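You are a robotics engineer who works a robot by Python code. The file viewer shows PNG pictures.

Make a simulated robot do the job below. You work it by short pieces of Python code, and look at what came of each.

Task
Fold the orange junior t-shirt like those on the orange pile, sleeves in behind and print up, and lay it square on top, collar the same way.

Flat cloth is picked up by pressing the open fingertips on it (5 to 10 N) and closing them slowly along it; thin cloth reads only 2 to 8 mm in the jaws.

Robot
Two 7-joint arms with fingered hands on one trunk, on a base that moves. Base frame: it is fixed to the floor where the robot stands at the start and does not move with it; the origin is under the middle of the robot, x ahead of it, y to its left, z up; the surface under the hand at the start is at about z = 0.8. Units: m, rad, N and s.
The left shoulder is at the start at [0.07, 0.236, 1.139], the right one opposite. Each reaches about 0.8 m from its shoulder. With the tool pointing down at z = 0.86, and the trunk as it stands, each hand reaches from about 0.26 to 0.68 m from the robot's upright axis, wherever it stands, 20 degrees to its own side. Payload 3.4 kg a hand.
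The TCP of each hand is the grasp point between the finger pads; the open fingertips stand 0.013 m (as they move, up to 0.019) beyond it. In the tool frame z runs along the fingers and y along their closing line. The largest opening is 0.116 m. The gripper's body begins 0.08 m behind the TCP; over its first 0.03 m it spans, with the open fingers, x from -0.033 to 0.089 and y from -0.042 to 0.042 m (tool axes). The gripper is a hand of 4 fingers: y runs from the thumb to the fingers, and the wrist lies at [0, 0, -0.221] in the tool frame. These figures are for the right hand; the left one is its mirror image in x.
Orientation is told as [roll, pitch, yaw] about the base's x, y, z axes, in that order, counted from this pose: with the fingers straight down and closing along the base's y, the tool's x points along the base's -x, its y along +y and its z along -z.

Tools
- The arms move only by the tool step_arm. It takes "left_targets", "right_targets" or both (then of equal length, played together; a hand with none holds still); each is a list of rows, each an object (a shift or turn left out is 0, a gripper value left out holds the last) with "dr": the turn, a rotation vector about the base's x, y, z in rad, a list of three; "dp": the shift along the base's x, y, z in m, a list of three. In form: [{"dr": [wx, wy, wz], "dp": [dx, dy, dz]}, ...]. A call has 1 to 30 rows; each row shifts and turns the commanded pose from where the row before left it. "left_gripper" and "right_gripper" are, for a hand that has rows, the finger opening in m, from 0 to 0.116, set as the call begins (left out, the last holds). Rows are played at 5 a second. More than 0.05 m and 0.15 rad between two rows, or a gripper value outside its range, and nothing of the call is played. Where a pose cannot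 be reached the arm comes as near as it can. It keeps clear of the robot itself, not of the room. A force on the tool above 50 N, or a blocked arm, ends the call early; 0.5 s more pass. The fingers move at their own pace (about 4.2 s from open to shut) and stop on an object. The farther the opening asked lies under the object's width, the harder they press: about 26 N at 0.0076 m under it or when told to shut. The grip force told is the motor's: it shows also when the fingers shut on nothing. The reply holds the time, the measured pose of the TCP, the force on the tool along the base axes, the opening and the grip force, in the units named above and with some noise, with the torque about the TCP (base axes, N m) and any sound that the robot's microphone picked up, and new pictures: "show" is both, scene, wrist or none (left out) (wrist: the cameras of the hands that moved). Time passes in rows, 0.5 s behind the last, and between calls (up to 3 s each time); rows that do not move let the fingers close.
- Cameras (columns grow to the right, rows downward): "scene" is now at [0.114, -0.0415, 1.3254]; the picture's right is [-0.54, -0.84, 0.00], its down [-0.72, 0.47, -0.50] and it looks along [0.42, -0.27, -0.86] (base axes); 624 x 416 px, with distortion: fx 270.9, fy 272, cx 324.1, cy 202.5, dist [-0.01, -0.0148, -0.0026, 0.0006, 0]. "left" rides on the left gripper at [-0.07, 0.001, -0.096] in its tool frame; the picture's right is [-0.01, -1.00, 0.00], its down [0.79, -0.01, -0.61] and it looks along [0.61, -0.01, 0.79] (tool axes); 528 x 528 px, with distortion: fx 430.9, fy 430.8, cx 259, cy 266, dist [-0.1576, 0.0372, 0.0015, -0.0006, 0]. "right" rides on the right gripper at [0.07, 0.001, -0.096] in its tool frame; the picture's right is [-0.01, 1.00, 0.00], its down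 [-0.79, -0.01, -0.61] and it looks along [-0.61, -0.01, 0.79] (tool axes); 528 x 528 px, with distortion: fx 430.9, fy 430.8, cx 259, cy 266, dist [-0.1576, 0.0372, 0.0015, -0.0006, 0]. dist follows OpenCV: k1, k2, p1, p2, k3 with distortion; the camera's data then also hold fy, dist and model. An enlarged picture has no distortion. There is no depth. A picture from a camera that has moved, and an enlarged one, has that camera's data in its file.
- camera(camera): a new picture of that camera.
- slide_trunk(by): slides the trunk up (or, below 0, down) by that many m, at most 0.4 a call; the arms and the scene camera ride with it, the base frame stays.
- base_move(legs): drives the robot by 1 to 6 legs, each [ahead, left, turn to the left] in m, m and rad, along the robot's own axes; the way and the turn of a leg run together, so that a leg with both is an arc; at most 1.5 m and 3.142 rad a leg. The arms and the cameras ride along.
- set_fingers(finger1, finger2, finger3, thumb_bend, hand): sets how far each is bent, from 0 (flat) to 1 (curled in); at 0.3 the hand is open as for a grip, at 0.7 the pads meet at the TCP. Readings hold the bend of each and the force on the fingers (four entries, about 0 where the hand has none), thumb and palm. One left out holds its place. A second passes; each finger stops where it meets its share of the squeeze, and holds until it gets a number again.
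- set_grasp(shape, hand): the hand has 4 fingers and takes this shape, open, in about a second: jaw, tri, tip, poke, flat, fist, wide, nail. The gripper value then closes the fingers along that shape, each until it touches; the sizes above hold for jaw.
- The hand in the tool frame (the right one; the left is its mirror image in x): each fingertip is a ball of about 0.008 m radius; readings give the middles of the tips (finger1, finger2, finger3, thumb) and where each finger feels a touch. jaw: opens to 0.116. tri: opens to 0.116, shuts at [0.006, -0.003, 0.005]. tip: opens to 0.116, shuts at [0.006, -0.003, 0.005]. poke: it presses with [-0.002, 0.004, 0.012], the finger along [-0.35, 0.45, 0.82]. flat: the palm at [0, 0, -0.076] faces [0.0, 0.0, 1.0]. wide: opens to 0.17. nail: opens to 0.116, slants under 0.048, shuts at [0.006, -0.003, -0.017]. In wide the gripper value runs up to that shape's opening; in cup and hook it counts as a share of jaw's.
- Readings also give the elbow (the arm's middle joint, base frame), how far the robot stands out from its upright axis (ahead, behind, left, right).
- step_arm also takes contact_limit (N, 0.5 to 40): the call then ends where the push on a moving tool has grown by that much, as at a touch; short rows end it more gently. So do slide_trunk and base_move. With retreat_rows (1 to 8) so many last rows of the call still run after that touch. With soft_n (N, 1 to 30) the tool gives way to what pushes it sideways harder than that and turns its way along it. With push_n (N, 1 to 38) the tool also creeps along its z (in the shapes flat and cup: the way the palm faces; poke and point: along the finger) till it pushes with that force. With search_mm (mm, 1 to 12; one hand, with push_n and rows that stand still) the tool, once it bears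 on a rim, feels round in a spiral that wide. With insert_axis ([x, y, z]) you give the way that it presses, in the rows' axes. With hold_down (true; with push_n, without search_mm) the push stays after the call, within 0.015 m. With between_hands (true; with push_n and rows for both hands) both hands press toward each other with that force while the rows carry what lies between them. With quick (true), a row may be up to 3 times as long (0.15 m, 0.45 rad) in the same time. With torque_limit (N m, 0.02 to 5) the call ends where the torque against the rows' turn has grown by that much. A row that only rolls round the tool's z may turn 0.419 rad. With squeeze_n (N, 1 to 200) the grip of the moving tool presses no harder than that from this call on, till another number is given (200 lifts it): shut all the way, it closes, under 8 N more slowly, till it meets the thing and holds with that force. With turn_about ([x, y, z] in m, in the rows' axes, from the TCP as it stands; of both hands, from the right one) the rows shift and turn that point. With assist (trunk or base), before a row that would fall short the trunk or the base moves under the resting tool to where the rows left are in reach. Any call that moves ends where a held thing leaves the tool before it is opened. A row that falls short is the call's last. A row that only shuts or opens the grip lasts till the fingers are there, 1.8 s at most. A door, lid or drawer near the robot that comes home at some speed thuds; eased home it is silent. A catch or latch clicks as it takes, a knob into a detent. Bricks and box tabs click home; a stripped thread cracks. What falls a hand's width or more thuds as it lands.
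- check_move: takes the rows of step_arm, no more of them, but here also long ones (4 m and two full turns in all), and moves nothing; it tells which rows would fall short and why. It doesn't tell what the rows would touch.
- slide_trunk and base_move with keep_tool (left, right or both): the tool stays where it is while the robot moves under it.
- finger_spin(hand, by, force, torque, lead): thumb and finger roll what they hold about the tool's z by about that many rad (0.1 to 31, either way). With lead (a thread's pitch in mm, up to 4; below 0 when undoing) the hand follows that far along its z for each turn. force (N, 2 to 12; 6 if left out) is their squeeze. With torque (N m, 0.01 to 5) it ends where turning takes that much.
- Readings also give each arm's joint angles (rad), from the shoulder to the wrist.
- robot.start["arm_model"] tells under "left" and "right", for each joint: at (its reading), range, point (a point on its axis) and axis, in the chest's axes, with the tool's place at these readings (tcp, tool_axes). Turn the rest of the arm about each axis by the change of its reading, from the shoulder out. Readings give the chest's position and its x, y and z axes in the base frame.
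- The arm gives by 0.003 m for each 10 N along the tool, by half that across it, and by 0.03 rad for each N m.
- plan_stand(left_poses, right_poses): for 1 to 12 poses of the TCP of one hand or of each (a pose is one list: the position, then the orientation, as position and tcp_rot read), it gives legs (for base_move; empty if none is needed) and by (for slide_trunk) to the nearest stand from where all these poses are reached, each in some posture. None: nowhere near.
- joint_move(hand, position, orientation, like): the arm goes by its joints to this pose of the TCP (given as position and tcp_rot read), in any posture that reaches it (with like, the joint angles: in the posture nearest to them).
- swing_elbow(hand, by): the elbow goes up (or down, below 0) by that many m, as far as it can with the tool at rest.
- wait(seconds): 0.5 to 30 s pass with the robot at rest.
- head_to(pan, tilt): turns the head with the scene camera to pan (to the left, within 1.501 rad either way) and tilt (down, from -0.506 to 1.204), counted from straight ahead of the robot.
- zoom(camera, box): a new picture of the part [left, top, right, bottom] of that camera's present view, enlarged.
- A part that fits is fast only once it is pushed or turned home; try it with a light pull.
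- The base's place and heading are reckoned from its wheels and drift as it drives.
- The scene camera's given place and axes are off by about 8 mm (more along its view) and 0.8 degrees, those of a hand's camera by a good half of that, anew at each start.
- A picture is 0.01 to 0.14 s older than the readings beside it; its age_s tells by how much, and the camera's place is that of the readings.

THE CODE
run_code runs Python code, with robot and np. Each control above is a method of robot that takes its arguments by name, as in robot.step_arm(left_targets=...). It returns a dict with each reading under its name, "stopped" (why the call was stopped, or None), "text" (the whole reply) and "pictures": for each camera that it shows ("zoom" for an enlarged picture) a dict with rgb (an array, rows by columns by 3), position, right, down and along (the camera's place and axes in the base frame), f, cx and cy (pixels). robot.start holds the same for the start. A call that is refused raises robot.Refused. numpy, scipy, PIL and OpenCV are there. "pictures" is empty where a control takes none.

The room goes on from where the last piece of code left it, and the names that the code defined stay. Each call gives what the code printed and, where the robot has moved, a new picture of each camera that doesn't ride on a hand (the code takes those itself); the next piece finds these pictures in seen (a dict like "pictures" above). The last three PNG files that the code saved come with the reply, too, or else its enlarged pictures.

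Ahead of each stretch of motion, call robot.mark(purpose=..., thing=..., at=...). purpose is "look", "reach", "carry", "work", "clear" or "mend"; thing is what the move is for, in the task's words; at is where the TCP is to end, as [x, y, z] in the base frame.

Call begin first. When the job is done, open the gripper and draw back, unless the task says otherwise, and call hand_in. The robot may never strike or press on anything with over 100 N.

Request:
begin()

```text
The code runs in /workdir/runs/start0.
clock: 0.0
left_position: [0.4102, -0.0331, 1.0269]
left_tcp_rot: [0.002, 0.0, 0.0]
left_force: [0.0, 0.0, 0.0]
left_torque: [0.0, 0.0, 0.0]
left_width: 0.1159
left_grasp_force: 0.0
left_shape: jaw
left_bend: [0.3, 0.3, 0.3, 0.3]
left_finger forces: [0.1, 0.0, 0.0, 0.0, 0.0, 0.0]
left_fingertips: [[-0.0192, 0.0662, 0.0054], [0.0183, 0.0663, 0.0042], [0.0196, -0.0659, 0.0052], [-0.019, -0.0657, 0.0052]]
left_joint angles: [1.681, 0.178, -1.351, 1.597, -1.456, 1.805, -0.127]
left_elbow: [0.342, 0.257, 1.175]
right_position: [0.4047, -0.4167, 1.0486]
right_tcp_rot: [0.002, 0.002, 0.0]
right_force: [0.0, 0.0, 0.0]
right_torque: [0.0, 0.0, 0.0]
right_width: 0.1159
right_grasp_force: 0.0
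right_shape: jaw
right_bend: [0.3, 0.3, 0.3, 0.3]
right_finger forces: [0.0, 0.0, 0.1, 0.1, 0.0, 0.0]
right_fingertips: [[0.0194, 0.0655, 0.0048], [-0.0181, 0.0661, 0.0055], [-0.0189, -0.0657, 0.0054], [0.0193, -0.0661, 0.0053]]
right_joint angles: [-0.124, 1.906, 0.321, 1.822, 1.941, -1.662, -1.227]
right_elbow: [0.109, -0.491, 1.234]
trunk travel left (down, up): [-0.646, 0.294]
robot x, y, heading: [-0.0029, 0.0037, 0.001]
stands out: [0.51, 0.26, 0.32, 0.56]
chest position: [0.0028, -0.0018, 1.1391]
chest axes: [[1.0, 0.0, -0.0024], [0.0, 1.0, 0.0016], [0.0024, -0.0016, 1.0]]
head pan, tilt: [-0.576, 1.038]
at 0 s; pictures: scene
```

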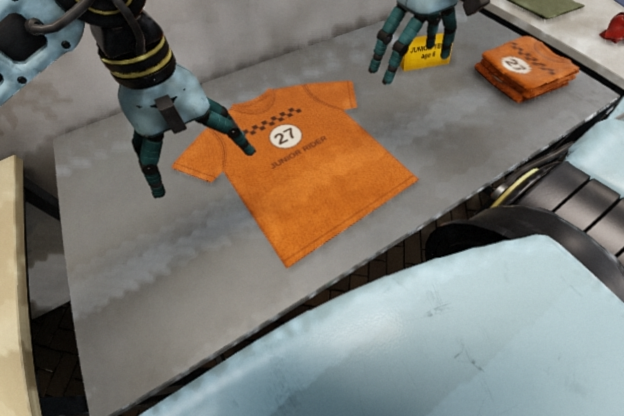

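```python
import numpy as np, cv2
from PIL import Image
print(robot.start.keys())
for k,v in robot.start.items():
    if k not in('pictures','text'): print(k, v)
p=robot.start['pictures']['scene']
print({k:v for k,v in p.items() if k!='rgb'})
z1=robot.zoom(camera='scene',box=[150,50,440,290])
z2=robot.zoom(camera='scene',box=[460,20,600,120])
print(z1['text']);print({k:v for k,v in z1['pictures']['zoom'].items() if k!='rgb'})
```

```text
dict_keys(['stopped', 'text', 'clock', 'left_position', 'left_tcp_rot', 'left_force', 'left_torque', 'left_width', 'left_grasp_force', 'left_shape', 'left_bend', 'left_finger forces', 'left_fingertips', 'left_joint angles', 'left_elbow', 'right_position', 'right_tcp_rot', 'right_force', 'right_torque', 'right_width', 'right_grasp_force', 'right_shape', 'right_bend', 'right_finger forces', 'right_fingertips', 'right_joint angles', 'right_elbow', 'trunk travel left (down, up)', 'robot x, y, heading', 'stands out', 'chest position', 'chest axes', 'head pan, tilt', 'pictures', 'arm_model'])
stopped None
clock 0.0
left_position [0.4102, -0.0331, 1.0269]
left_tcp_rot [0.002, 0.0, 0.0]
left_force [0.0, 0.0, 0.0]
left_torque [0.0, 0.0, 0.0]
left_width 0.1159
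left_grasp_force 0.0
left_shape jaw
left_bend [0.3, 0.3, 0.3, 0.3]
left_finger forces [0.1, 0.0, 0.0, 0.0, 0.0, 0.0]
left_fingertips [[-0.0192, 0.0662, 0.0054], [0.0183, 0.0663, 0.0042], [0.0196, -0.0659, 0.0052], [-0.019, -0.0657, 0.0052]]
left_joint angles [1.681, 0.178, -1.351, 1.597, -1.456, 1.805, -0.127]
left_elbow [0.342, 0.257, 1.175]
right_position [0.4047, -0.4167, 1.0486]
right_tcp_rot [0.002, 0.002, 0.0]
right_force [0.0, 0.0, 0.0]
right_torque [0.0, 0.0, 0.0]
right_width 0.1159
right_grasp_force 0.0
right_shape jaw
right_bend [0.3, 0.3, 0.3, 0.3]
right_finger forces [0.0, 0.0, 0.1, 0.1, 0.0, 0.0]
right_fingertips [[0.0194, 0.0655, 0.0048], [-0.0181, 0.0661, 0.0055], [-0.0189, -0.0657, 0.0054], [0.0193, -0.0661, 0.0053]]
right_joint angles [-0.124, 1.906, 0.321, 1.822, 1.941, -1.662, -1.227]
right_elbow [0.109, -0.491, 1.234]
trunk travel left (down, up) [-0.646, 0.294]
robot x, y, heading [-0.0029, 0.0037, 0.001]
stands out [0.51, 0.26, 0.32, 0.56]
chest position [0.0028, -0.0018, 1.1391]
chest axes [[1.0, 0.0, -0.0024], [0.0, 1.0, 0.0016], [0.0024, -0.0016, 1.0]]
head pan, tilt [-0.576, 1.038]
arm_model {'left': {'at': [1.68075, 0.1782, -1.35088, 1.59645, -1.45543, 1.80537, -0.12741], 'range': [[-1.15192, 2.96706], [-0.40143, 2.56563], [-2.56563, 2.56563], [0.03491, 2.51327], [-2.86234, 2.86234], [-2.00713, 2.00713], [-3.00197, 3.00197]], 'point': [[0.0672, 0.171, 0.0], [0.0672, 0.2379, -0.0001], [0.1475, 0.2525, 0.0089], [0.3389, 0.2589, 0.0368], [0.3789, 0.1696, 0.0629], [0.4042, -0.0294, 0.1114], [0.4044, -0.0295, 0.0564]], 'axis': [[0.0, -1.0, 0.0016], [-0.1121, 0.0016, 0.9937], [-0.9779, -0.1775, -0.1101], [0.1478, -0.2161, -0.9651], [-0.1223, 0.9643, -0.2347], [0.9919, 0.1268, 0.0043], [-0.0045, 0.0019, 1.0]], 'slides': [False, False, False, False, False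, False, False], 'tcp': [0.4052, -0.0298, -0.1101], 'tool_axes': [[-1.0, 0.0002, -0.0045], [0.0002, 1.0, -0.0019], [0.0045, -0.0019, -1.0]]}, 'right': {'at': [-0.12444, 1.9059, 0.32184, 1.8223, 1.94046, -1.6619, -1.22732], 'range': [[-1.15192, 2.96706], [-0.40143, 2.56563], [-2.56563, 2.56563], [0.03491, 2.51327], [-2.86234, 2.86234], [-2.00713, 2.00713], [-3.00197, 3.00197]], 'point': [[0.0672, -0.1674, 0.0005], [0.0672, -0.2343, 0.0006], [0.0705, -0.3117, 0.0275], [0.1062, -0.4894, 0.0955], [0.2053, -0.4823, 0.115], [0.3987, -0.413, 0.1343], [0.3989, -0.4131, 0.0793]], 'axis': [[0.0, -1.0, 0.0016], [-0.9926, 0.0002, 0.1216], [0.04, -0.9439, 0.3279], [-0.2049, 0.3134, 0.9272], [0.9372, 0.3359, 0.0936], [0.3371, -0.9415, 0.0032], [0.0036, -0.0021, -1.0]], 'slides': [False, False, False, False, False, False, False], 'tcp': [0.3995, -0.4134, -0.0871], 'tool_axes': [[-1.0, -0.0005, -0.0036], [-0.0004, 1.0, -0.0021], [0.0036, -0.0021, -1.0]]}}
{'position': array([ 0.114 , -0.0415,  1.3254]), 'right': array([-0.5446, -0.8387,  0.    ]), 'down': array([-0.7241,  0.4702, -0.5046]), 'along': array([ 0.4232, -0.2748, -0.8633]), 'f': 270.9, 'cx': 324.1, 'cy': 202.5, 'fy': 272.0, 'dist': array([-0.01  , -0.0148, -0.0026,  0.0006,  0.    ]), 'model': 'radial', 'age_s': 0.026}
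1.71 times; it has an f, cx and cy of its own
{'position': array([ 0.114 , -0.0415,  1.3254]), 'right': array([-0.5446, -0.8387,  0.    ]), 'down': array([-0.7241,  0.4702, -0.5046]), 'along': array([ 0.4232, -0.2748, -0.8633]), 'f': 463.1, 'cx': 363.3, 'cy': 262.3, 'age_s': 0.026}
at 0 s; pictures: 002_zoom.png, 003_zoom.png
```

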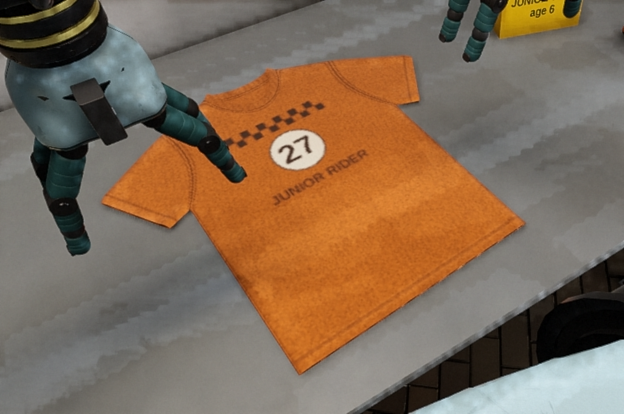

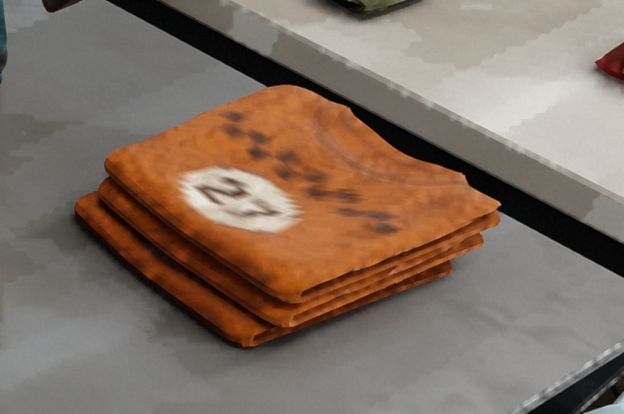

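```python
def proj(p,P):
    P=np.asarray(P,float); d=P-p['position']
    x=d@p['right']; y=d@p['down']; z=d@p['along']
    z=np.where(z<1e-3,1e-3,z)
    a=x/z;b=y/z
    if 'dist' in p and p['dist'] is not None:
        k1,k2,p1,p2,k3=p['dist']; r2=np.minimum(a*a+b*b,3.0)
        s=1+k1*r2+k2*r2*r2+k3*r2**3
        a,b=a*s+2*p1*a*b+p2*(r2+2*a*a), b*s+p1*(r2+2*b*b)+2*p2*a*b
    return np.stack([p['f']*a+p['cx'],p.get('fy',p['f'])*b+p['cy']],-1)
def ray(p,u,v):
    if 'dist' in p and p['dist'] is not None:
        K=np.array([[p['f'],0,p['cx']],[0,p.get('fy',p['f']),p['cy']],[0,0,1]])
        a,b=cv2.undistortPoints(np.array([[[u,v]]],float),K,np.array(p['dist']))[0,0]
    else: a,b=(u-p['cx'])/p['f'],(v-p['cy'])/p['f']
    return p['along']+a*p['right']+b*p['down']
def hit(p,u,v,z=0.8):
    r=ray(p,u,v); return p['position']+r*(z-p['position'][2])/r[2]
def ortho(p,x0,x1,y0,y1,z=0.8,res=0.001,grid=0.05,name=None):
    xs=np.arange(x1,x0,-res); ys=np.arange(y1,y0,-res)
    X,Y=np.meshgrid(xs,ys,indexing='ij')
    uv=proj(p,np.stack([X,Y,np.full_like(X,z)],-1)).astype(np.float32)
    im=cv2.remap(np.ascontiguousarray(p['rgb']),uv[...,0],uv[...,1],cv2.INTER_CUBIC)
    if grid:
        ov=im.copy()
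        for gx in np.arange(np.ceil(x0/grid)*grid,x1,grid):
            r=int(round((x1-gx)/res)); cv2.line(ov,(0,r),(im.shape[1],r),(0,255,255),1)
        for gy in np.arange(np.ceil(y0/grid)*grid,y1,grid):
            c=int(round((y1-gy)/res)); cv2.line(ov,(c,0),(c,im.shape[0]),(0,255,255),1)
        im=cv2.addWeighted(im,0.75,ov,0.25,0)
        for gx in np.arange(np.ceil(x0/grid)*grid,x1,grid):
            r=int(round((x1-gx)/res)); cv2.putText(im,'%.2f'%gx,(2,r-2),0,0.38,(255,255,0),1)
        for gy in np.arange(np.ceil(y0/grid)*grid,y1,grid):
            c=int(round((y1-gy)/res)); cv2.putText(im,'%.2f'%gy,(c+2,12),0,0.38,(255,255,0),1)
    if name: Image.fromarray(im).save(name)
    return im
S0=robot.camera(camera='scene')['pictures']['scene']
L0=robot.camera(camera='left')['pictures']['left']
R0=robot.camera(camera='right')['pictures']['right']
ortho(S0,0.1,0.8,-0.95,0.35,name='o.png',res=0.001)
Image.fromarray(np.hstack([L0['rgb'],R0['rgb']])).save('h.png')
for p in (L0,R0): print({k:v for k,v in p.items() if k!='rgb'})
```

```text
{'position': array([ 0.4801, -0.0326,  1.1234]), 'right': array([ 0.0109, -1.    , -0.0025]), 'down': array([-0.7945, -0.0102,  0.6071]), 'along': array([-0.6071, -0.0046, -0.7946]), 'f': 430.9, 'cx': 259.0, 'cy': 266.0, 'fy': 430.8, 'dist': array([-0.1576,  0.0372,  0.0015, -0.0006,  0.    ]), 'model': 'radial', 'age_s': 0.04}
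{'position': array([ 0.3359, -0.4159,  1.1456]), 'right': array([0.0065, 1.    , 0.0026]), 'down': array([ 0.7958, -0.0068,  0.6054]), 'along': array([ 0.6055, -0.0019, -0.7959]), 'f': 430.9, 'cx': 259.0, 'cy': 266.0, 'fy': 430.8, 'dist': array([-0.1576,  0.0372,  0.0015, -0.0006,  0.    ]), 'model': 'radial', 'age_s': 0.056}
at 0 s; pictures: o.png, h.png
```

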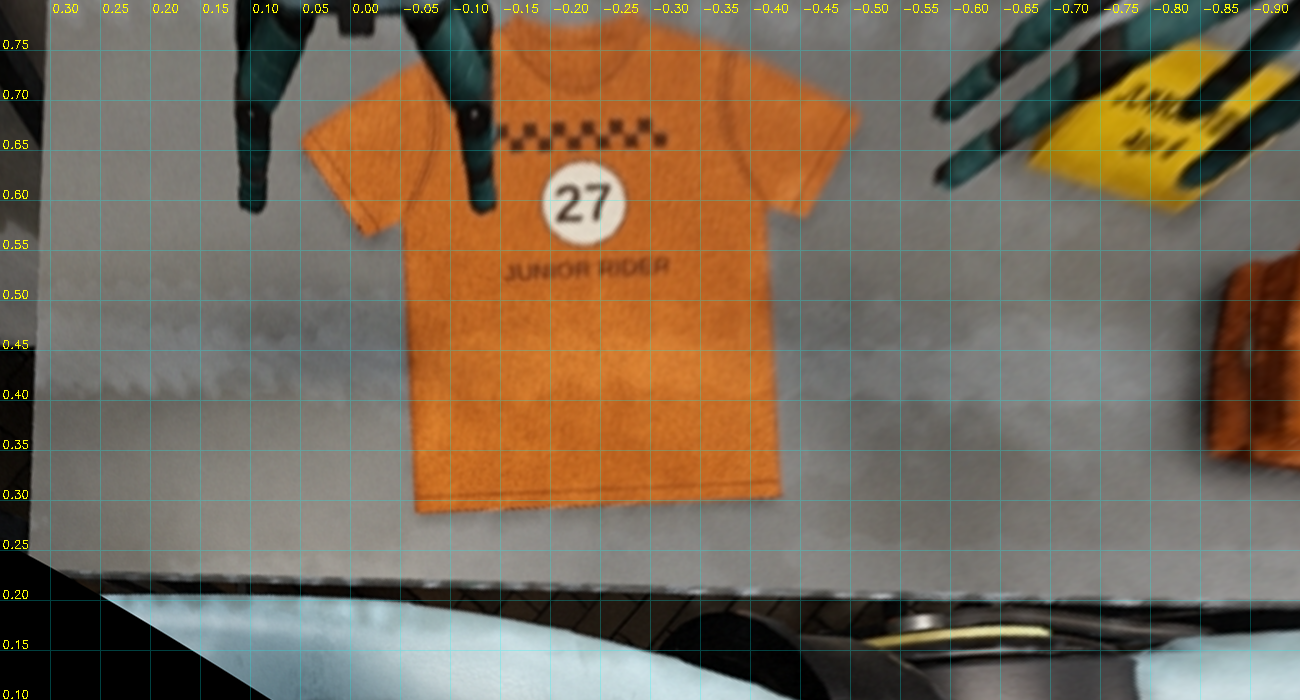

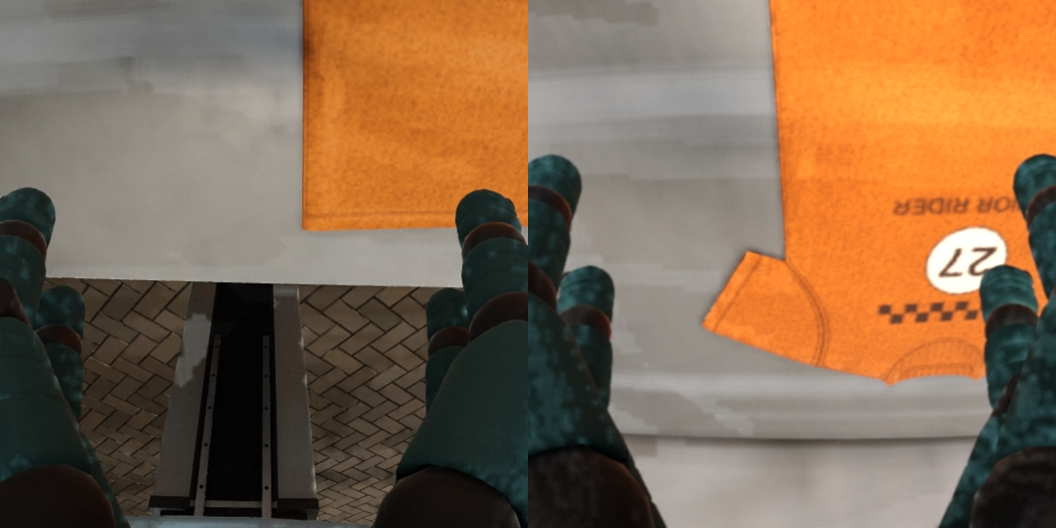

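```python
a=ortho(L0,0.15,1.05,-0.6,0.15,res=0.0015); b=ortho(R0,0.15,1.05,-0.6,0.15,res=0.0015); c=ortho(S0,0.15,1.05,-0.6,0.15,res=0.0015)
Image.fromarray(np.hstack([a,b,c])).save('o.png')
ZP=robot.zoom(camera='scene',box=[460,15,600,115])['pictures']['zoom']
ortho(ZP,0.2,0.65,-1.15,-0.7,z=0.85,res=0.0006,name='p.png')
ortho(S0,0.0,1.1,-1.5,0.5,z=0.8,res=0.0018,grid=0.1,name='q.png');
```

```text
at 0 s; pictures: o.png, p.png, q.png
```

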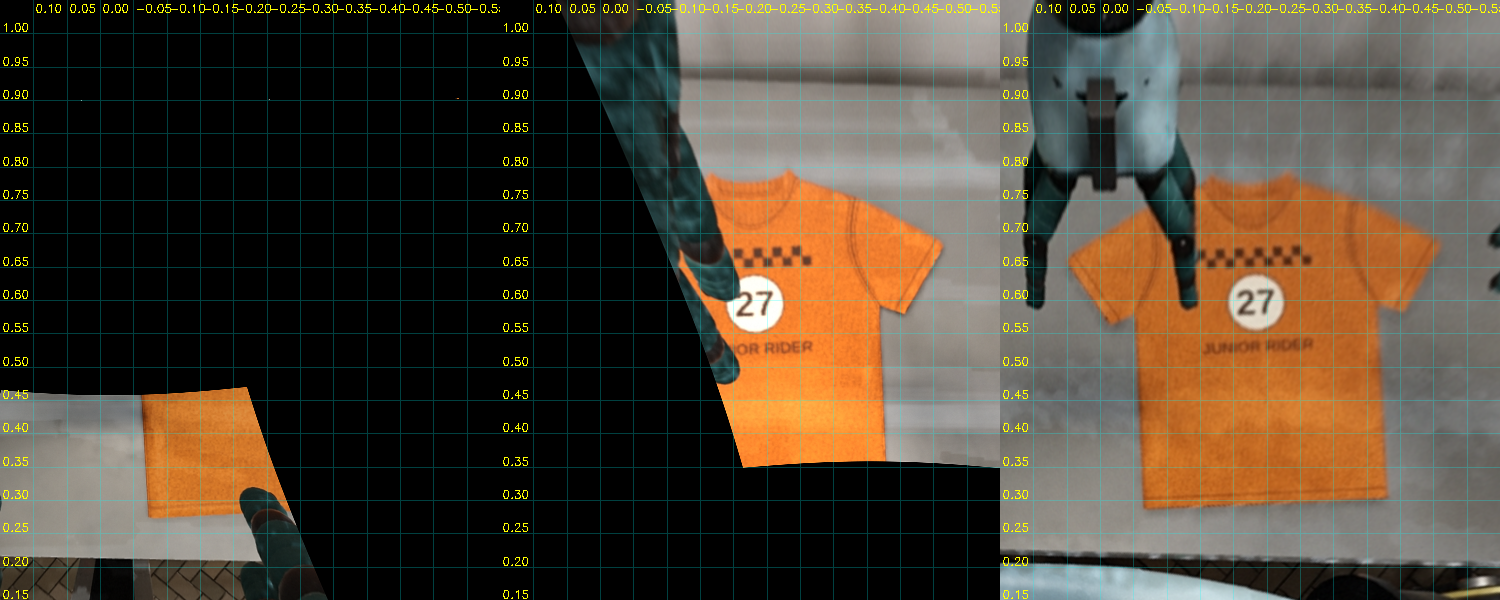

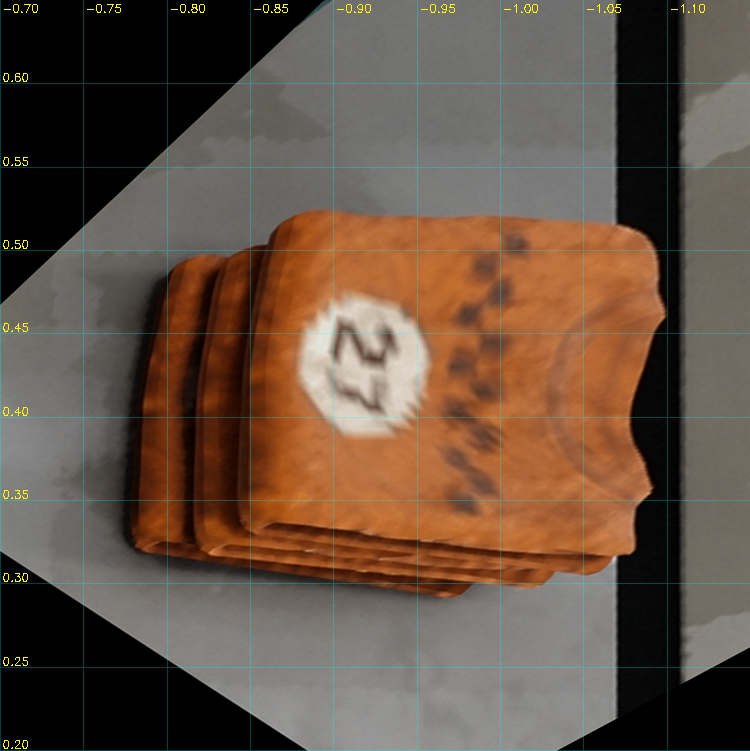

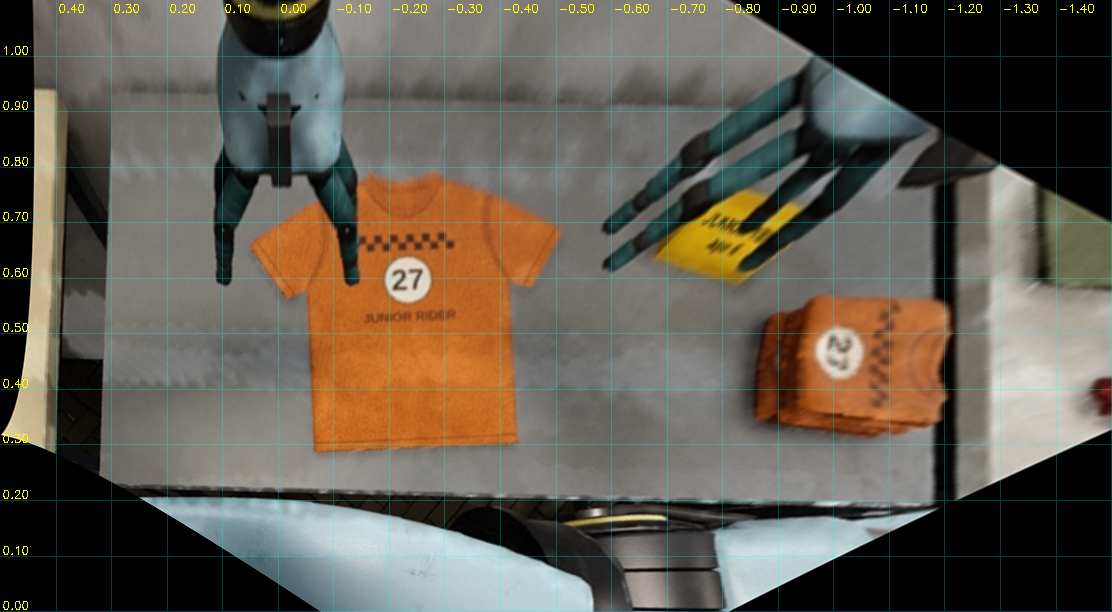

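```python
def bright(rgb,g=0.55): return (255*(rgb/255.)**g).astype(np.uint8)
a=robot.zoom(camera='scene',box=[0,130,260,416])['pictures']['zoom']
b=robot.zoom(camera='scene',box=[380,100,624,300])['pictures']['zoom']
c=robot.zoom(camera='left',box=[100,260,400,528])['pictures']['zoom']
Image.fromarray(bright(a['rgb'])).save('a.png');Image.fromarray(bright(b['rgb'])).save('b.png');Image.fromarray(bright(c['rgb'])).save('c.png')
r=robot.plan_stand(left_poses=[[0.72,-0.13,0.81,0,0,0],[0.72,-0.33,0.81,0,0,0],[0.72,-0.33,1.0,0,0,0]],right_poses=[[0.325,-0.14,0.81,0,0,0],[0.325,-0.34,0.81,0,0,0],[0.325,-0.34,1.0,0,0,0]])
print(r['text'])
```

```text
legs: None
by: None
at 0 s; pictures: scene, a.png, b.png, c.png
```

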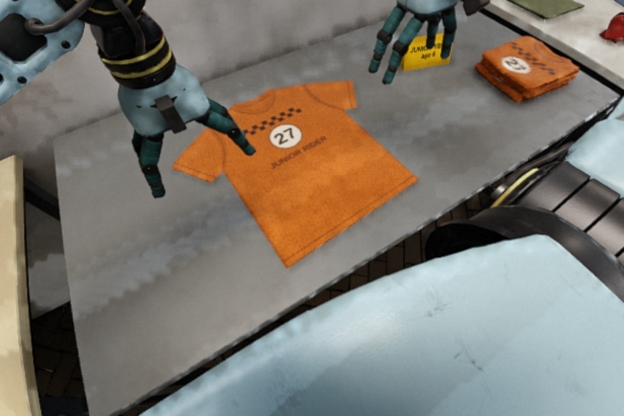

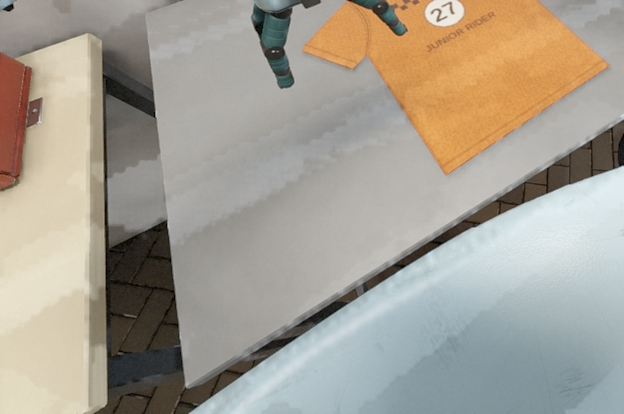

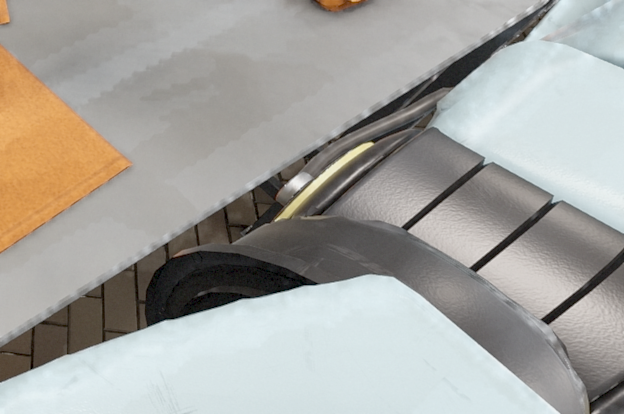

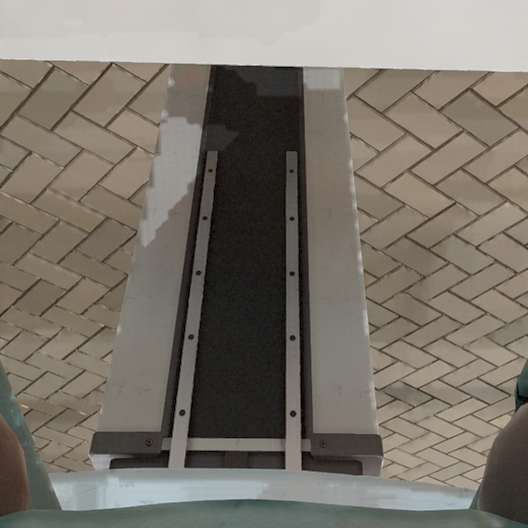

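```python
for x in (0.6,0.65,0.68,0.7,0.72,0.76,0.8,0.85):
    r=robot.plan_stand(left_poses=[[x,-0.13,0.81,0,0,0]])
    print(x,r.get('legs'),r.get('by'))
for x in (0.6,0.65,0.68,0.7,0.72):
  for yy in (-0.13,-0.33):
    r=robot.plan_stand(left_poses=[[x,yy,0.81,0,0,0]],right_poses=[[0.325,yy,0.81,0,0,0]])
    print(x,yy,r.get('legs'),r.get('by'))
print(r['text'])
```

```text
0.6 [[0.15, -0.15, 0.0]] 0.0
0.65 [[0.225, -0.15, 0.0]] 0.0
0.68 [[0.225, -0.15, 0.0]] 0.0
0.7 [[0.225, -0.225, 0.0]] 0.0
0.72 [[0.225, -0.225, 0.0]] 0.0
0.76 [[0.225, -0.15, 0.0], [0.0, 0.0, -0.262]] 0.0
0.8 [[0.225, -0.225, 0.0], [0.0, 0.0, -0.262]] -0.1
0.85 [[0.225, -0.225, 0.0], [0.0, 0.0, -0.262]] -0.1
0.6 -0.13 [[0.15, -0.15, 0.0]] 0.0
0.6 -0.33 [[0.15, -0.225, 0.0], [0.0, 0.0, -0.262]] 0.0
0.65 -0.13 [[0.15, -0.225, 0.0]] 0.0
0.65 -0.33 [[0.15, -0.3, 0.0], [0.0, 0.0, -0.262]] 0.0
0.68 -0.13 [[0.225, -0.225, 0.0]] 0.1
0.68 -0.33 [[0.15, -0.225, 0.0], [0.0, 0.0, -0.524]] 0.0
0.7 -0.13 [[0.15, -0.075, 0.0], [0.0, 0.0, -0.524]] 0.0
0.7 -0.33 [[0.15, -0.225, 0.0], [0.0, 0.0, -0.524]] 0.0
0.72 -0.13 [[0.15, -0.075, 0.0], [0.0, 0.0, -0.524]] 0.0
0.72 -0.33 [[0.075, -0.225, 0.0], [0.0, 0.0, -1.047]] 0.0
legs: [[0.075, -0.225, 0.0], [0.0, 0.0, -1.047]]
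by: 0.0
at 0 s; pictures: scene
```

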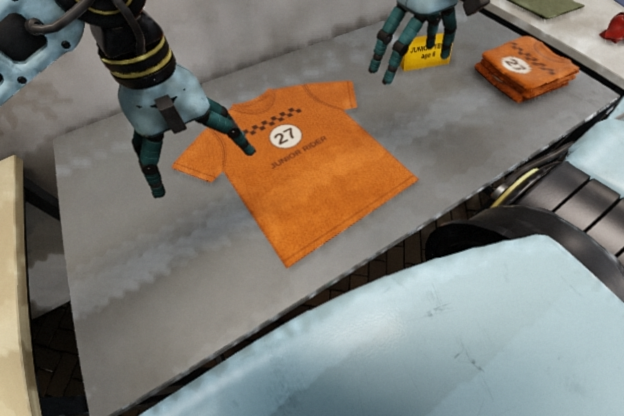

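```python
ZS=robot.zoom(camera='scene',box=[215,70,375,180])['pictures']['zoom']
ZR=robot.zoom(camera='right',box=[160,140,520,420])['pictures']['zoom']
a=ortho(ZS,0.5,0.82,-0.53,0.0,res=0.0006,grid=0.02); b=ortho(ZR,0.5,0.82,-0.53,0.0,res=0.0006,grid=0.02)
Image.fromarray(np.vstack([a,b])).save('a.png')
ZP=robot.zoom(camera='scene',box=[470,28,586,106])['pictures']['zoom']
Image.fromarray(ZP['rgb']).resize((1248,832),Image.LANCZOS).save('b.png')
ortho(ZP,0.28,0.56,-1.15,-0.76,z=0.845,res=0.0004,grid=0.02,name='c.png');
```

```text
at 0 s; pictures: a.png, b.png, c.png
```

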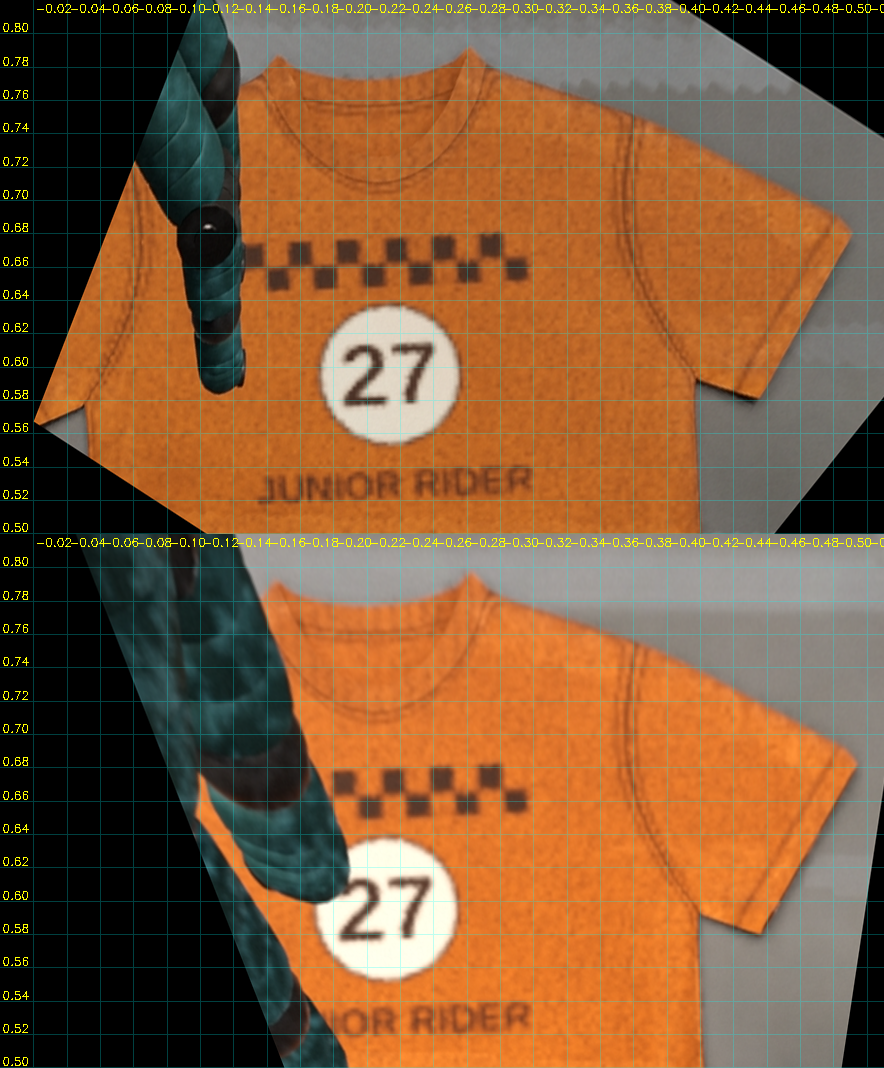

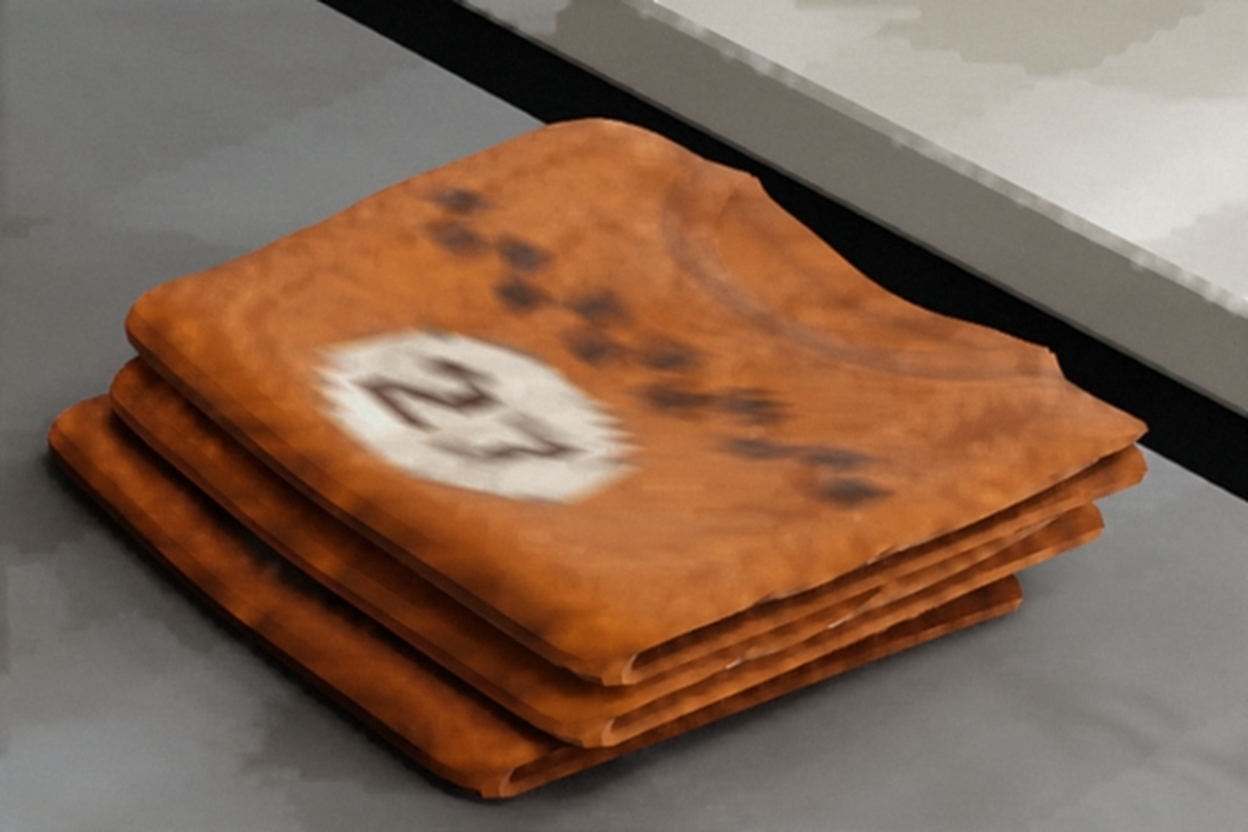

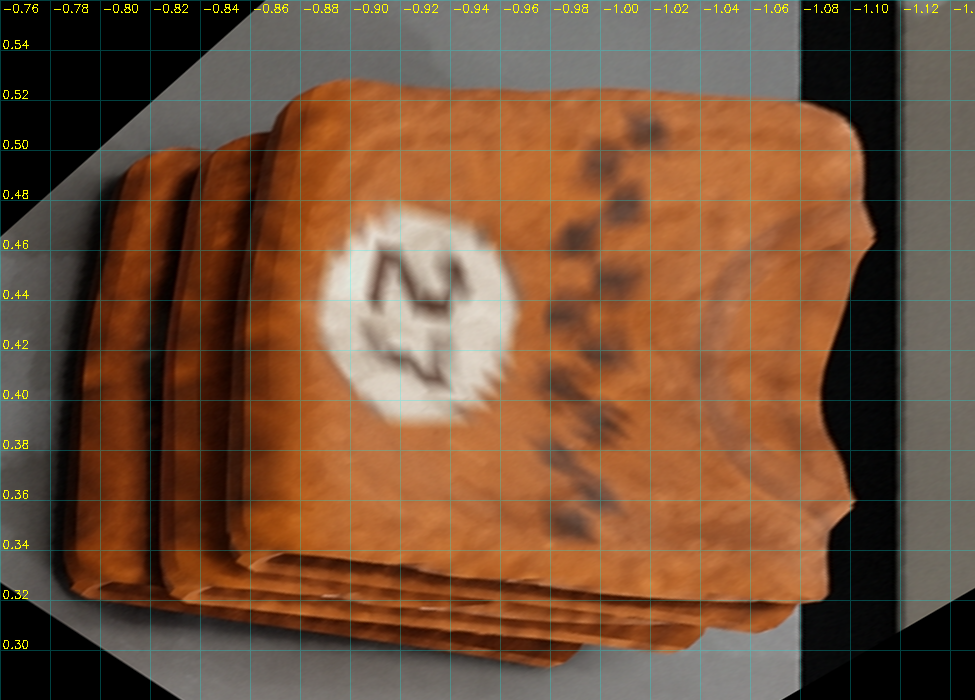

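```python
from scipy.spatial.transform import Rotation as Rot, Slerp
from scipy.optimize import least_squares
AM=robot.start['arm_model']
RD=np.diag([-1.,1,-1])
def rz(a): return Rot.from_rotvec([0,0,a]).as_matrix()
def rv(v): return Rot.from_rotvec(v).as_matrix()
def R_of(rpy): return Rot.from_euler('xyz',rpy).as_matrix()@RD
def rpy_of(R): return Rot.from_matrix(R@RD.T).as_euler('xyz')
D=np.radians
def fk(h,q):
    m=AM[h]; R=np.eye(3); t=np.zeros(3); pts=[]
    for i in range(7):
        a=np.array(m['axis'][i]); a=a/np.linalg.norm(a); p=np.array(m['point'][i])
        pts.append(R@p+t)
        Ri=rv(a*(q[i]-m['at'][i])); t=R@(p-Ri@p)+t; R=R@Ri
    return R@np.array(m['tcp'])+t, R@np.array(m['tool_axes']).T, pts
st={'r':robot.start}
def pose(h,r=None):
    r=r or st['r']; return np.array(r[h+'_position']),R_of(r[h+'_tcp_rot'])
def rows_to(p0,R0_,wps,step=0.04,astep=0.13,n=None):
    rows=[];p,R=p0,R0_
    for i,(P,RR) in enumerate(wps):
        P=np.array(P,float); w=Rot.from_matrix(RR@R.T).as_rotvec()
        k=n[i] if n else max(1,int(np.ceil(max(np.linalg.norm(P-p)/step,np.linalg.norm(w)/astep))))
        rows+=[{'dp':((P-p)/k).tolist(),'dr':(w/k).tolist()} for _ in range(k)]; p,R=P,RR
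    return rows
def to_now(stand,P,R,dz=0):
    # pose as if the robot stood at `stand`, told in the present stand
    x,y,h=st['r']['robot x, y, heading']
    Q=rz(h-stand[2]); return Q@(np.array(P)-[stand[0],stand[1],dz])+[x,y,0],Q@R
def chk(stand,L=None,R=None,dz=0):
    kw={}
    for h,w in(('left',L),('right',R)):
        if w: kw[h+'_targets']=rows_to(*pose(h),[to_now(stand,*a,dz) for a in w],n=[1]*len(w))
    r=robot.check_move(**kw); return r['text']
def T(yaw,tilt=0):  # tilt about the tool's x (the fold line): + swings the fingertips to the yaw frame's +y
    return rz(D(yaw))@rv([D(tilt),0,0])@RD
for stand in [(0.12,-0.48,D(40)),(0.10,-0.52,D(45)),(0.14,-0.45,D(35))]:
    print(stand)
    print(chk(stand,L=[([0.325,-0.345,0.95],T(3)),([0.325,-0.345,0.81],T(3)),([0.33,-0.2,1.0],T(-10,20)),([0.25,-0.1,1.2],T(-45,30))],
      R=[([0.72,-0.325,0.95],T(3)),([0.72,-0.325,0.81],T(3)),([0.72,-0.27,1.0],T(-10,20)),([0.53,-0.38,1.2],T(-45,30))]))
```

```text
(0.12, -0.48, np.float64(0.6981317007977318))
right hand would fall short: row 2, 3 (row 2: joint 1, 2 at its end (1 is at the shoulder); short by 0.057 m and 0.0 rad; another posture of the arm reaches the last pose; with assist the robot looks for a place from which the rows are in reach)
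left fingertips at the last pose, as now bent (base frame): [[0.401, 0.199, 1.229], [0.397, 0.237, 1.229], [0.283, 0.227, 1.163], [0.287, 0.189, 1.163]]
right fingertips at the last pose, as now bent (base frame): [[0.432, -0.158, 1.229], [0.435, -0.196, 1.229], [0.321, -0.206, 1.164], [0.318, -0.168, 1.164]]
(0.1, -0.52, np.float64(0.7853981633974483))
right hand would fall short: row 2, 3 (row 2: joint 1, 2 at its end (1 is at the shoulder); short by 0.069 m and 0.0 rad; another posture of the arm reaches the last pose; with assist the robot looks for a place from which the rows are in reach)
left fingertips at the last pose, as now bent (base frame): [[0.459, 0.177, 1.229], [0.459, 0.215, 1.229], [0.344, 0.215, 1.163], [0.344, 0.177, 1.163]]
right fingertips at the last pose, as now bent (base frame): [[0.459, -0.181, 1.229], [0.459, -0.219, 1.229], [0.344, -0.219, 1.164], [0.344, -0.181, 1.164]]
(0.14, -0.45, np.float64(0.6108652381980153))
right hand would fall short: row 2, 3 (row 2: joint 1, 2 at its end (1 is at the shoulder); short by 0.07 m and 0.0 rad; another posture of the arm reaches the last pose; with assist the robot looks for a place from which the rows are in reach)
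left fingertips at the last pose, as now bent (base frame): [[0.349, 0.22, 1.229], [0.342, 0.258, 1.229], [0.229, 0.238, 1.163], [0.236, 0.2, 1.163]]
right fingertips at the last pose, as now bent (base frame): [[0.411, -0.132, 1.229], [0.418, -0.169, 1.229], [0.305, -0.19, 1.164], [0.298, -0.152, 1.164]]
at 0 s; pictures: scene
```

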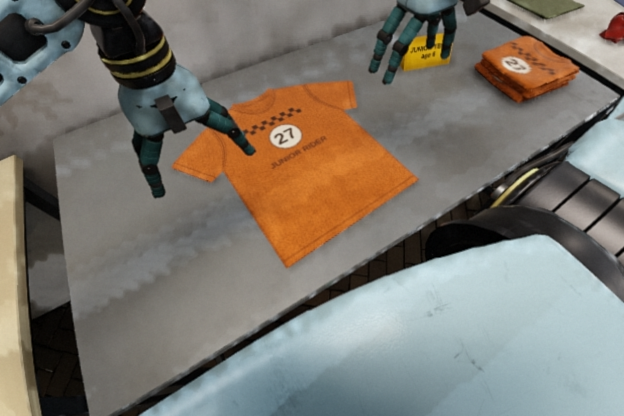

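```python
RNG=np.array(AM['left']['range'])
_M={h:(np.array(AM[h]['axis'])/np.linalg.norm(AM[h]['axis'],axis=1)[:,None],np.array(AM[h]['point']),np.array(AM[h]['at'])) for h in AM}
def _rod(a,t):
    K=np.array([[0,-a[2],a[1]],[a[2],0,-a[0]],[-a[1],a[0],0]]); return np.eye(3)+np.sin(t)*K+(1-np.cos(t))*K@K
def fkJ(h,q):
    A,Pp,at=_M[h]; R=np.eye(3); t=np.zeros(3); ax=[];pt=[]
    for i in range(7):
        ax.append(R@A[i]); pt.append(R@Pp[i]+t)
        Ri=_rod(A[i],q[i]-at[i]); t=R@(Pp[i]-Ri@Pp[i])+t; R=R@Ri
    p=R@np.array(AM[h]['tcp'])+t; ax=np.array(ax);pt=np.array(pt)
    return p,R@np.array(AM[h]['tool_axes']).T,np.vstack([np.cross(ax,p-pt).T,ax.T]),pt
def ik(h,stand,P,R,q0,dz=0,it=60,k=0.04):
    Q=rz(-stand[2]); p=Q@(np.array(P)-[stand[0],stand[1],0])-[0.0057,-0.0055,1.1391+dz]; R=Q@R
    q=np.array(q0,float); mid=RNG.mean(1); hw=(RNG[:,1]-RNG[:,0])/2
    for i in range(it):
        pp,RR,J,pt=fkJ(h,q); e=np.r_[p-pp,0.3*Rot.from_matrix(R@RR.T).as_rotvec()]; J=J.copy();J[3:]*=0.3
        Ji=J.T@np.linalg.inv(J@J.T+1e-4*np.eye(6)); u=(q-mid)/hw
        dq=Ji@e+(np.eye(7)-Ji@J)@(-k*8*u**5/hw)*(i<it-8)
        q=np.clip(q+dq*min(1,0.2/max(1e-9,abs(dq).max())),RNG[:,0],RNG[:,1])
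    return q,np.linalg.norm(e),np.minimum(q-RNG[:,0],RNG[:,1]-q),pt
def show(h,q0,seq):
    q=q0
    for name,stand,dz,P,R in seq:
        q,e,m,pt=ik(h,stand,P,R,q,dz)
        print(h[0],name.ljust(9),np.round(q,2),'e%.3f m%.2f j%d'%(e,m.min(),m.argmin()+1),'elb',np.round(pt[3],2),'wr',np.round(pt[5],2))
    return q
qL=np.array(AM['left']['at']); qR=np.array([1.68,0.5,1.35,1.2,1.45,-1.8,0.0])
A=(0.11,-0.50,D(42)); B=(0.06,-0.33,0); C=(0.05,-0.76,D(-40))
def seqs(h):
    L=h=='left'; yb=-0.33+(0.2 if L else -0.2)
    s=[('pre',A,0,[0.325,-0.345,0.95] if L else [0.72,-0.325,0.95],T(3)),
       ('pinch',A,0,[0.325,-0.345,0.81] if L else [0.72,-0.325,0.81],T(3)),
       ('lift1',A,0,[0.33,-0.2,1.0] if L else [0.72,-0.27,1.0],T(-10,20)),
       ('lift2',A,0,[0.34,-0.03,1.18] if L else [0.63,-0.29,1.18],T(-42,45)),
       ('B top',B,0,[0.76,yb,1.17],T(-90,50)),
       ('B mid',B,0,[0.58,yb,1.0],T(-90,40)),
       ('B down',B,0,[0.40,yb,0.82],T(-90,25)),
       ('p2',B,0,[0.595,yb,0.81],T(-90,0)),
       ('p2 top',B,0,[0.42,yb,1.0],T(-90,0)),
       ('p2 dn',B,0,[0.585,yb,0.82],T(-90,-15)),
       ('p3',B,0,[0.565 if L else 0.43,-0.31,0.81],T(0,0)),
       ('p3 top',B,0,[0.565 if L else 0.43,-0.31,1.1],T(0,0)),
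       ('C top',C,0,[0.49 if L else 0.355,-1.09,1.1],T(-5,-25)),
       ('C dn',C,0,[0.50 if L else 0.365,-0.87,0.87],T(-5,-25))]
    return s
show('left',qL,seqs('left'));show('right',qR,seqs('right'));
```

```text
l pre       [ 1.92  0.21 -1.69  2.15 -1.3   1.35 -0.36] e0.000 m0.36 j4 elb [0.32 0.27 0.09] wr [ 0.26 -0.02  0.03]
l pinch     [ 1.53  0.17 -1.91  2.09 -1.78  1.3  -0.3 ] e0.000 m0.43 j4 elb [ 0.34  0.26 -0.02] wr [ 0.26 -0.02 -0.11]
l lift1     [ 2.18  0.44 -1.83  2.19 -1.37  1.52 -0.83] e0.000 m0.32 j4 elb [0.28 0.33 0.14] wr [0.3  0.03 0.07]
l lift2     [ 2.24  0.99 -1.58  2.14 -1.71  1.58 -1.91] e0.000 m0.37 j4 elb [0.2  0.45 0.11] wr [0.32 0.18 0.2 ]
l B top     [ 1.98  0.63 -1.65  1.33 -1.87  1.15 -2.37] e0.000 m0.63 j7 elb [0.29 0.38 0.09] wr [0.52 0.21 0.17]
l B mid     [ 1.75  1.09 -1.66  2.22 -2.11  1.3  -1.93] e0.000 m0.29 j4 elb [0.22 0.47 0.02] wr [0.37 0.21 0.03]
l B down    [ 1.07  1.29 -1.67  2.51 -2.58  1.34 -1.68] e0.045 m0.00 j4 elb [ 0.16  0.49 -0.05] wr [ 0.26  0.22 -0.13]
l p2        [ 1.41  0.68 -1.67  1.42 -1.67  1.36 -2.39] e0.000 m0.62 j7 elb [ 0.29  0.39 -0.04] wr [ 0.53  0.21 -0.11]
l p2 top    [ 1.93  1.11 -1.66  2.26 -1.3   1.65 -1.99] e0.000 m0.26 j4 elb [0.21 0.47 0.05] wr [0.35 0.21 0.08]
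l p2 dn     [ 1.46  0.52 -1.75  1.11 -1.41  1.54 -2.56] e0.000 m0.44 j7 elb [ 0.32  0.35 -0.03] wr [ 0.58  0.21 -0.11]
l p3        [ 1.45  0.23 -1.75  1.31 -1.63  1.34 -0.48] e0.000 m0.64 j2 elb [ 0.34  0.27 -0.04] wr [ 0.5   0.03 -0.11]
l p3 top    [ 2.11  0.17 -1.8   1.16 -1.04  1.68 -0.62] e0.000 m0.33 j6 elb [0.31 0.26 0.14] wr [0.5  0.03 0.18]
l C top     [ 1.96  0.5  -1.61  1.45 -1.25  1.32  0.02] e0.000 m0.68 j6 elb [0.3  0.34 0.1 ] wr [0.49 0.11 0.16]
l C dn      [ 1.31  1.38 -1.54  2.25 -1.72  0.99 -0.09] e0.000 m0.26 j4 elb [ 0.14  0.5  -0.02] wr [ 0.36  0.29 -0.07]
r pre       [ 1.51  0.73 -1.37  1.26  1.48 -1.71 -0.37] e0.000 m0.30 j6 elb [ 0.29 -0.4  -0.01] wr [ 0.56 -0.27  0.03]
r pinch     [ 1.31  0.7  -1.49  1.19  1.42 -1.41 -0.4 ] e0.000 m0.59 j6 elb [ 0.29 -0.39 -0.06] wr [ 0.56 -0.27 -0.11]
r lift1     [ 1.6   0.82 -1.4   1.38  1.59 -1.41 -0.1 ] e0.000 m0.59 j6 elb [ 0.27 -0.41  0.01] wr [ 0.54 -0.28  0.07]
r lift2     [ 2.    0.98 -1.4   2.01  1.39 -1.48  0.94] e0.000 m0.50 j4 elb [ 0.22 -0.45  0.08] wr [ 0.37 -0.2   0.2 ]
r B top     [ 1.83  0.61 -1.41  1.32  1.13 -1.26  0.74] e0.000 m0.75 j6 elb [ 0.3  -0.37  0.07] wr [ 0.52 -0.19  0.17]
r B mid     [ 1.59  1.07 -1.49  2.22  1.   -1.37  1.2 ] e0.000 m0.29 j4 elb [ 0.22 -0.46  0.01] wr [ 0.37 -0.19  0.03]
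r B down    [ 0.94  1.25 -1.54  2.51  0.54 -1.38  1.45] e0.041 m0.00 j4 elb [ 0.16 -0.48 -0.07] wr [ 0.26 -0.2  -0.13]
r p2        [ 1.3   0.66 -1.52  1.41  1.38 -1.43  0.76] e0.000 m0.58 j6 elb [ 0.29 -0.38 -0.06] wr [ 0.53 -0.19 -0.11]
r p2 top    [ 1.9   1.08 -1.62  2.25  1.84 -1.66  1.18] e0.000 m0.26 j4 elb [ 0.21 -0.46  0.05] wr [ 0.35 -0.19  0.08]
r p2 dn     [ 1.43  0.5  -1.68  1.1   1.69 -1.57  0.59] e0.000 m0.44 j6 elb [ 0.32 -0.34 -0.04] wr [ 0.58 -0.19 -0.11]
r p3        [ 1.41  0.24 -1.75  1.78  1.38 -1.39 -0.  ] e0.000 m0.62 j6 elb [ 0.34 -0.27 -0.05] wr [ 0.36  0.03 -0.11]
r p3 top    [ 2.12  0.23 -1.57  1.65  2.12 -1.65 -0.14] e0.000 m0.36 j6 elb [ 0.3  -0.27  0.14] wr [0.36 0.03 0.18]
r C top     [ 2.29  0.19 -1.84  1.61  1.93 -1.73 -0.91] e0.000 m0.27 j6 elb [ 0.28 -0.26  0.18] wr [0.39 0.03 0.16]
r C dn      [ 1.57 -0.4  -1.78  1.41  1.46 -1.77 -0.34] e0.017 m0.00 j2 elb [ 0.31 -0.1  -0.01] wr [ 0.27  0.19 -0.07]
at 0 s; pictures: none, as the robot has not moved
```

```python
robot.mark(purpose='look',thing='floor beside the orange pile',at=list(map(float,pose('right')[0])))
r=robot.head_to(pan=-1.35,tilt=0.85); st['r']=r
S1=r['pictures']['scene']
Image.fromarray(bright(S1['rgb'],0.7)).resize((1248,832),Image.LANCZOS).save('a.png')
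print({k:v for k,v in S1.items() if k!='rgb'})
```

```text
{'position': array([ 0.072 , -0.0851,  1.3404]), 'right': array([-0.9753, -0.2207,  0.002 ]), 'down': array([-0.1674,  0.7337, -0.6585]), 'along': array([ 0.1439, -0.6426, -0.7525]), 'f': 270.9, 'cx': 324.1, 'cy': 202.5, 'fy': 272.0, 'dist': array([-0.01  , -0.0148, -0.0026,  0.0006,  0.    ]), 'model': 'radial', 'age_s': 0.043}
at 2 s; pictures: scene, a.png
```

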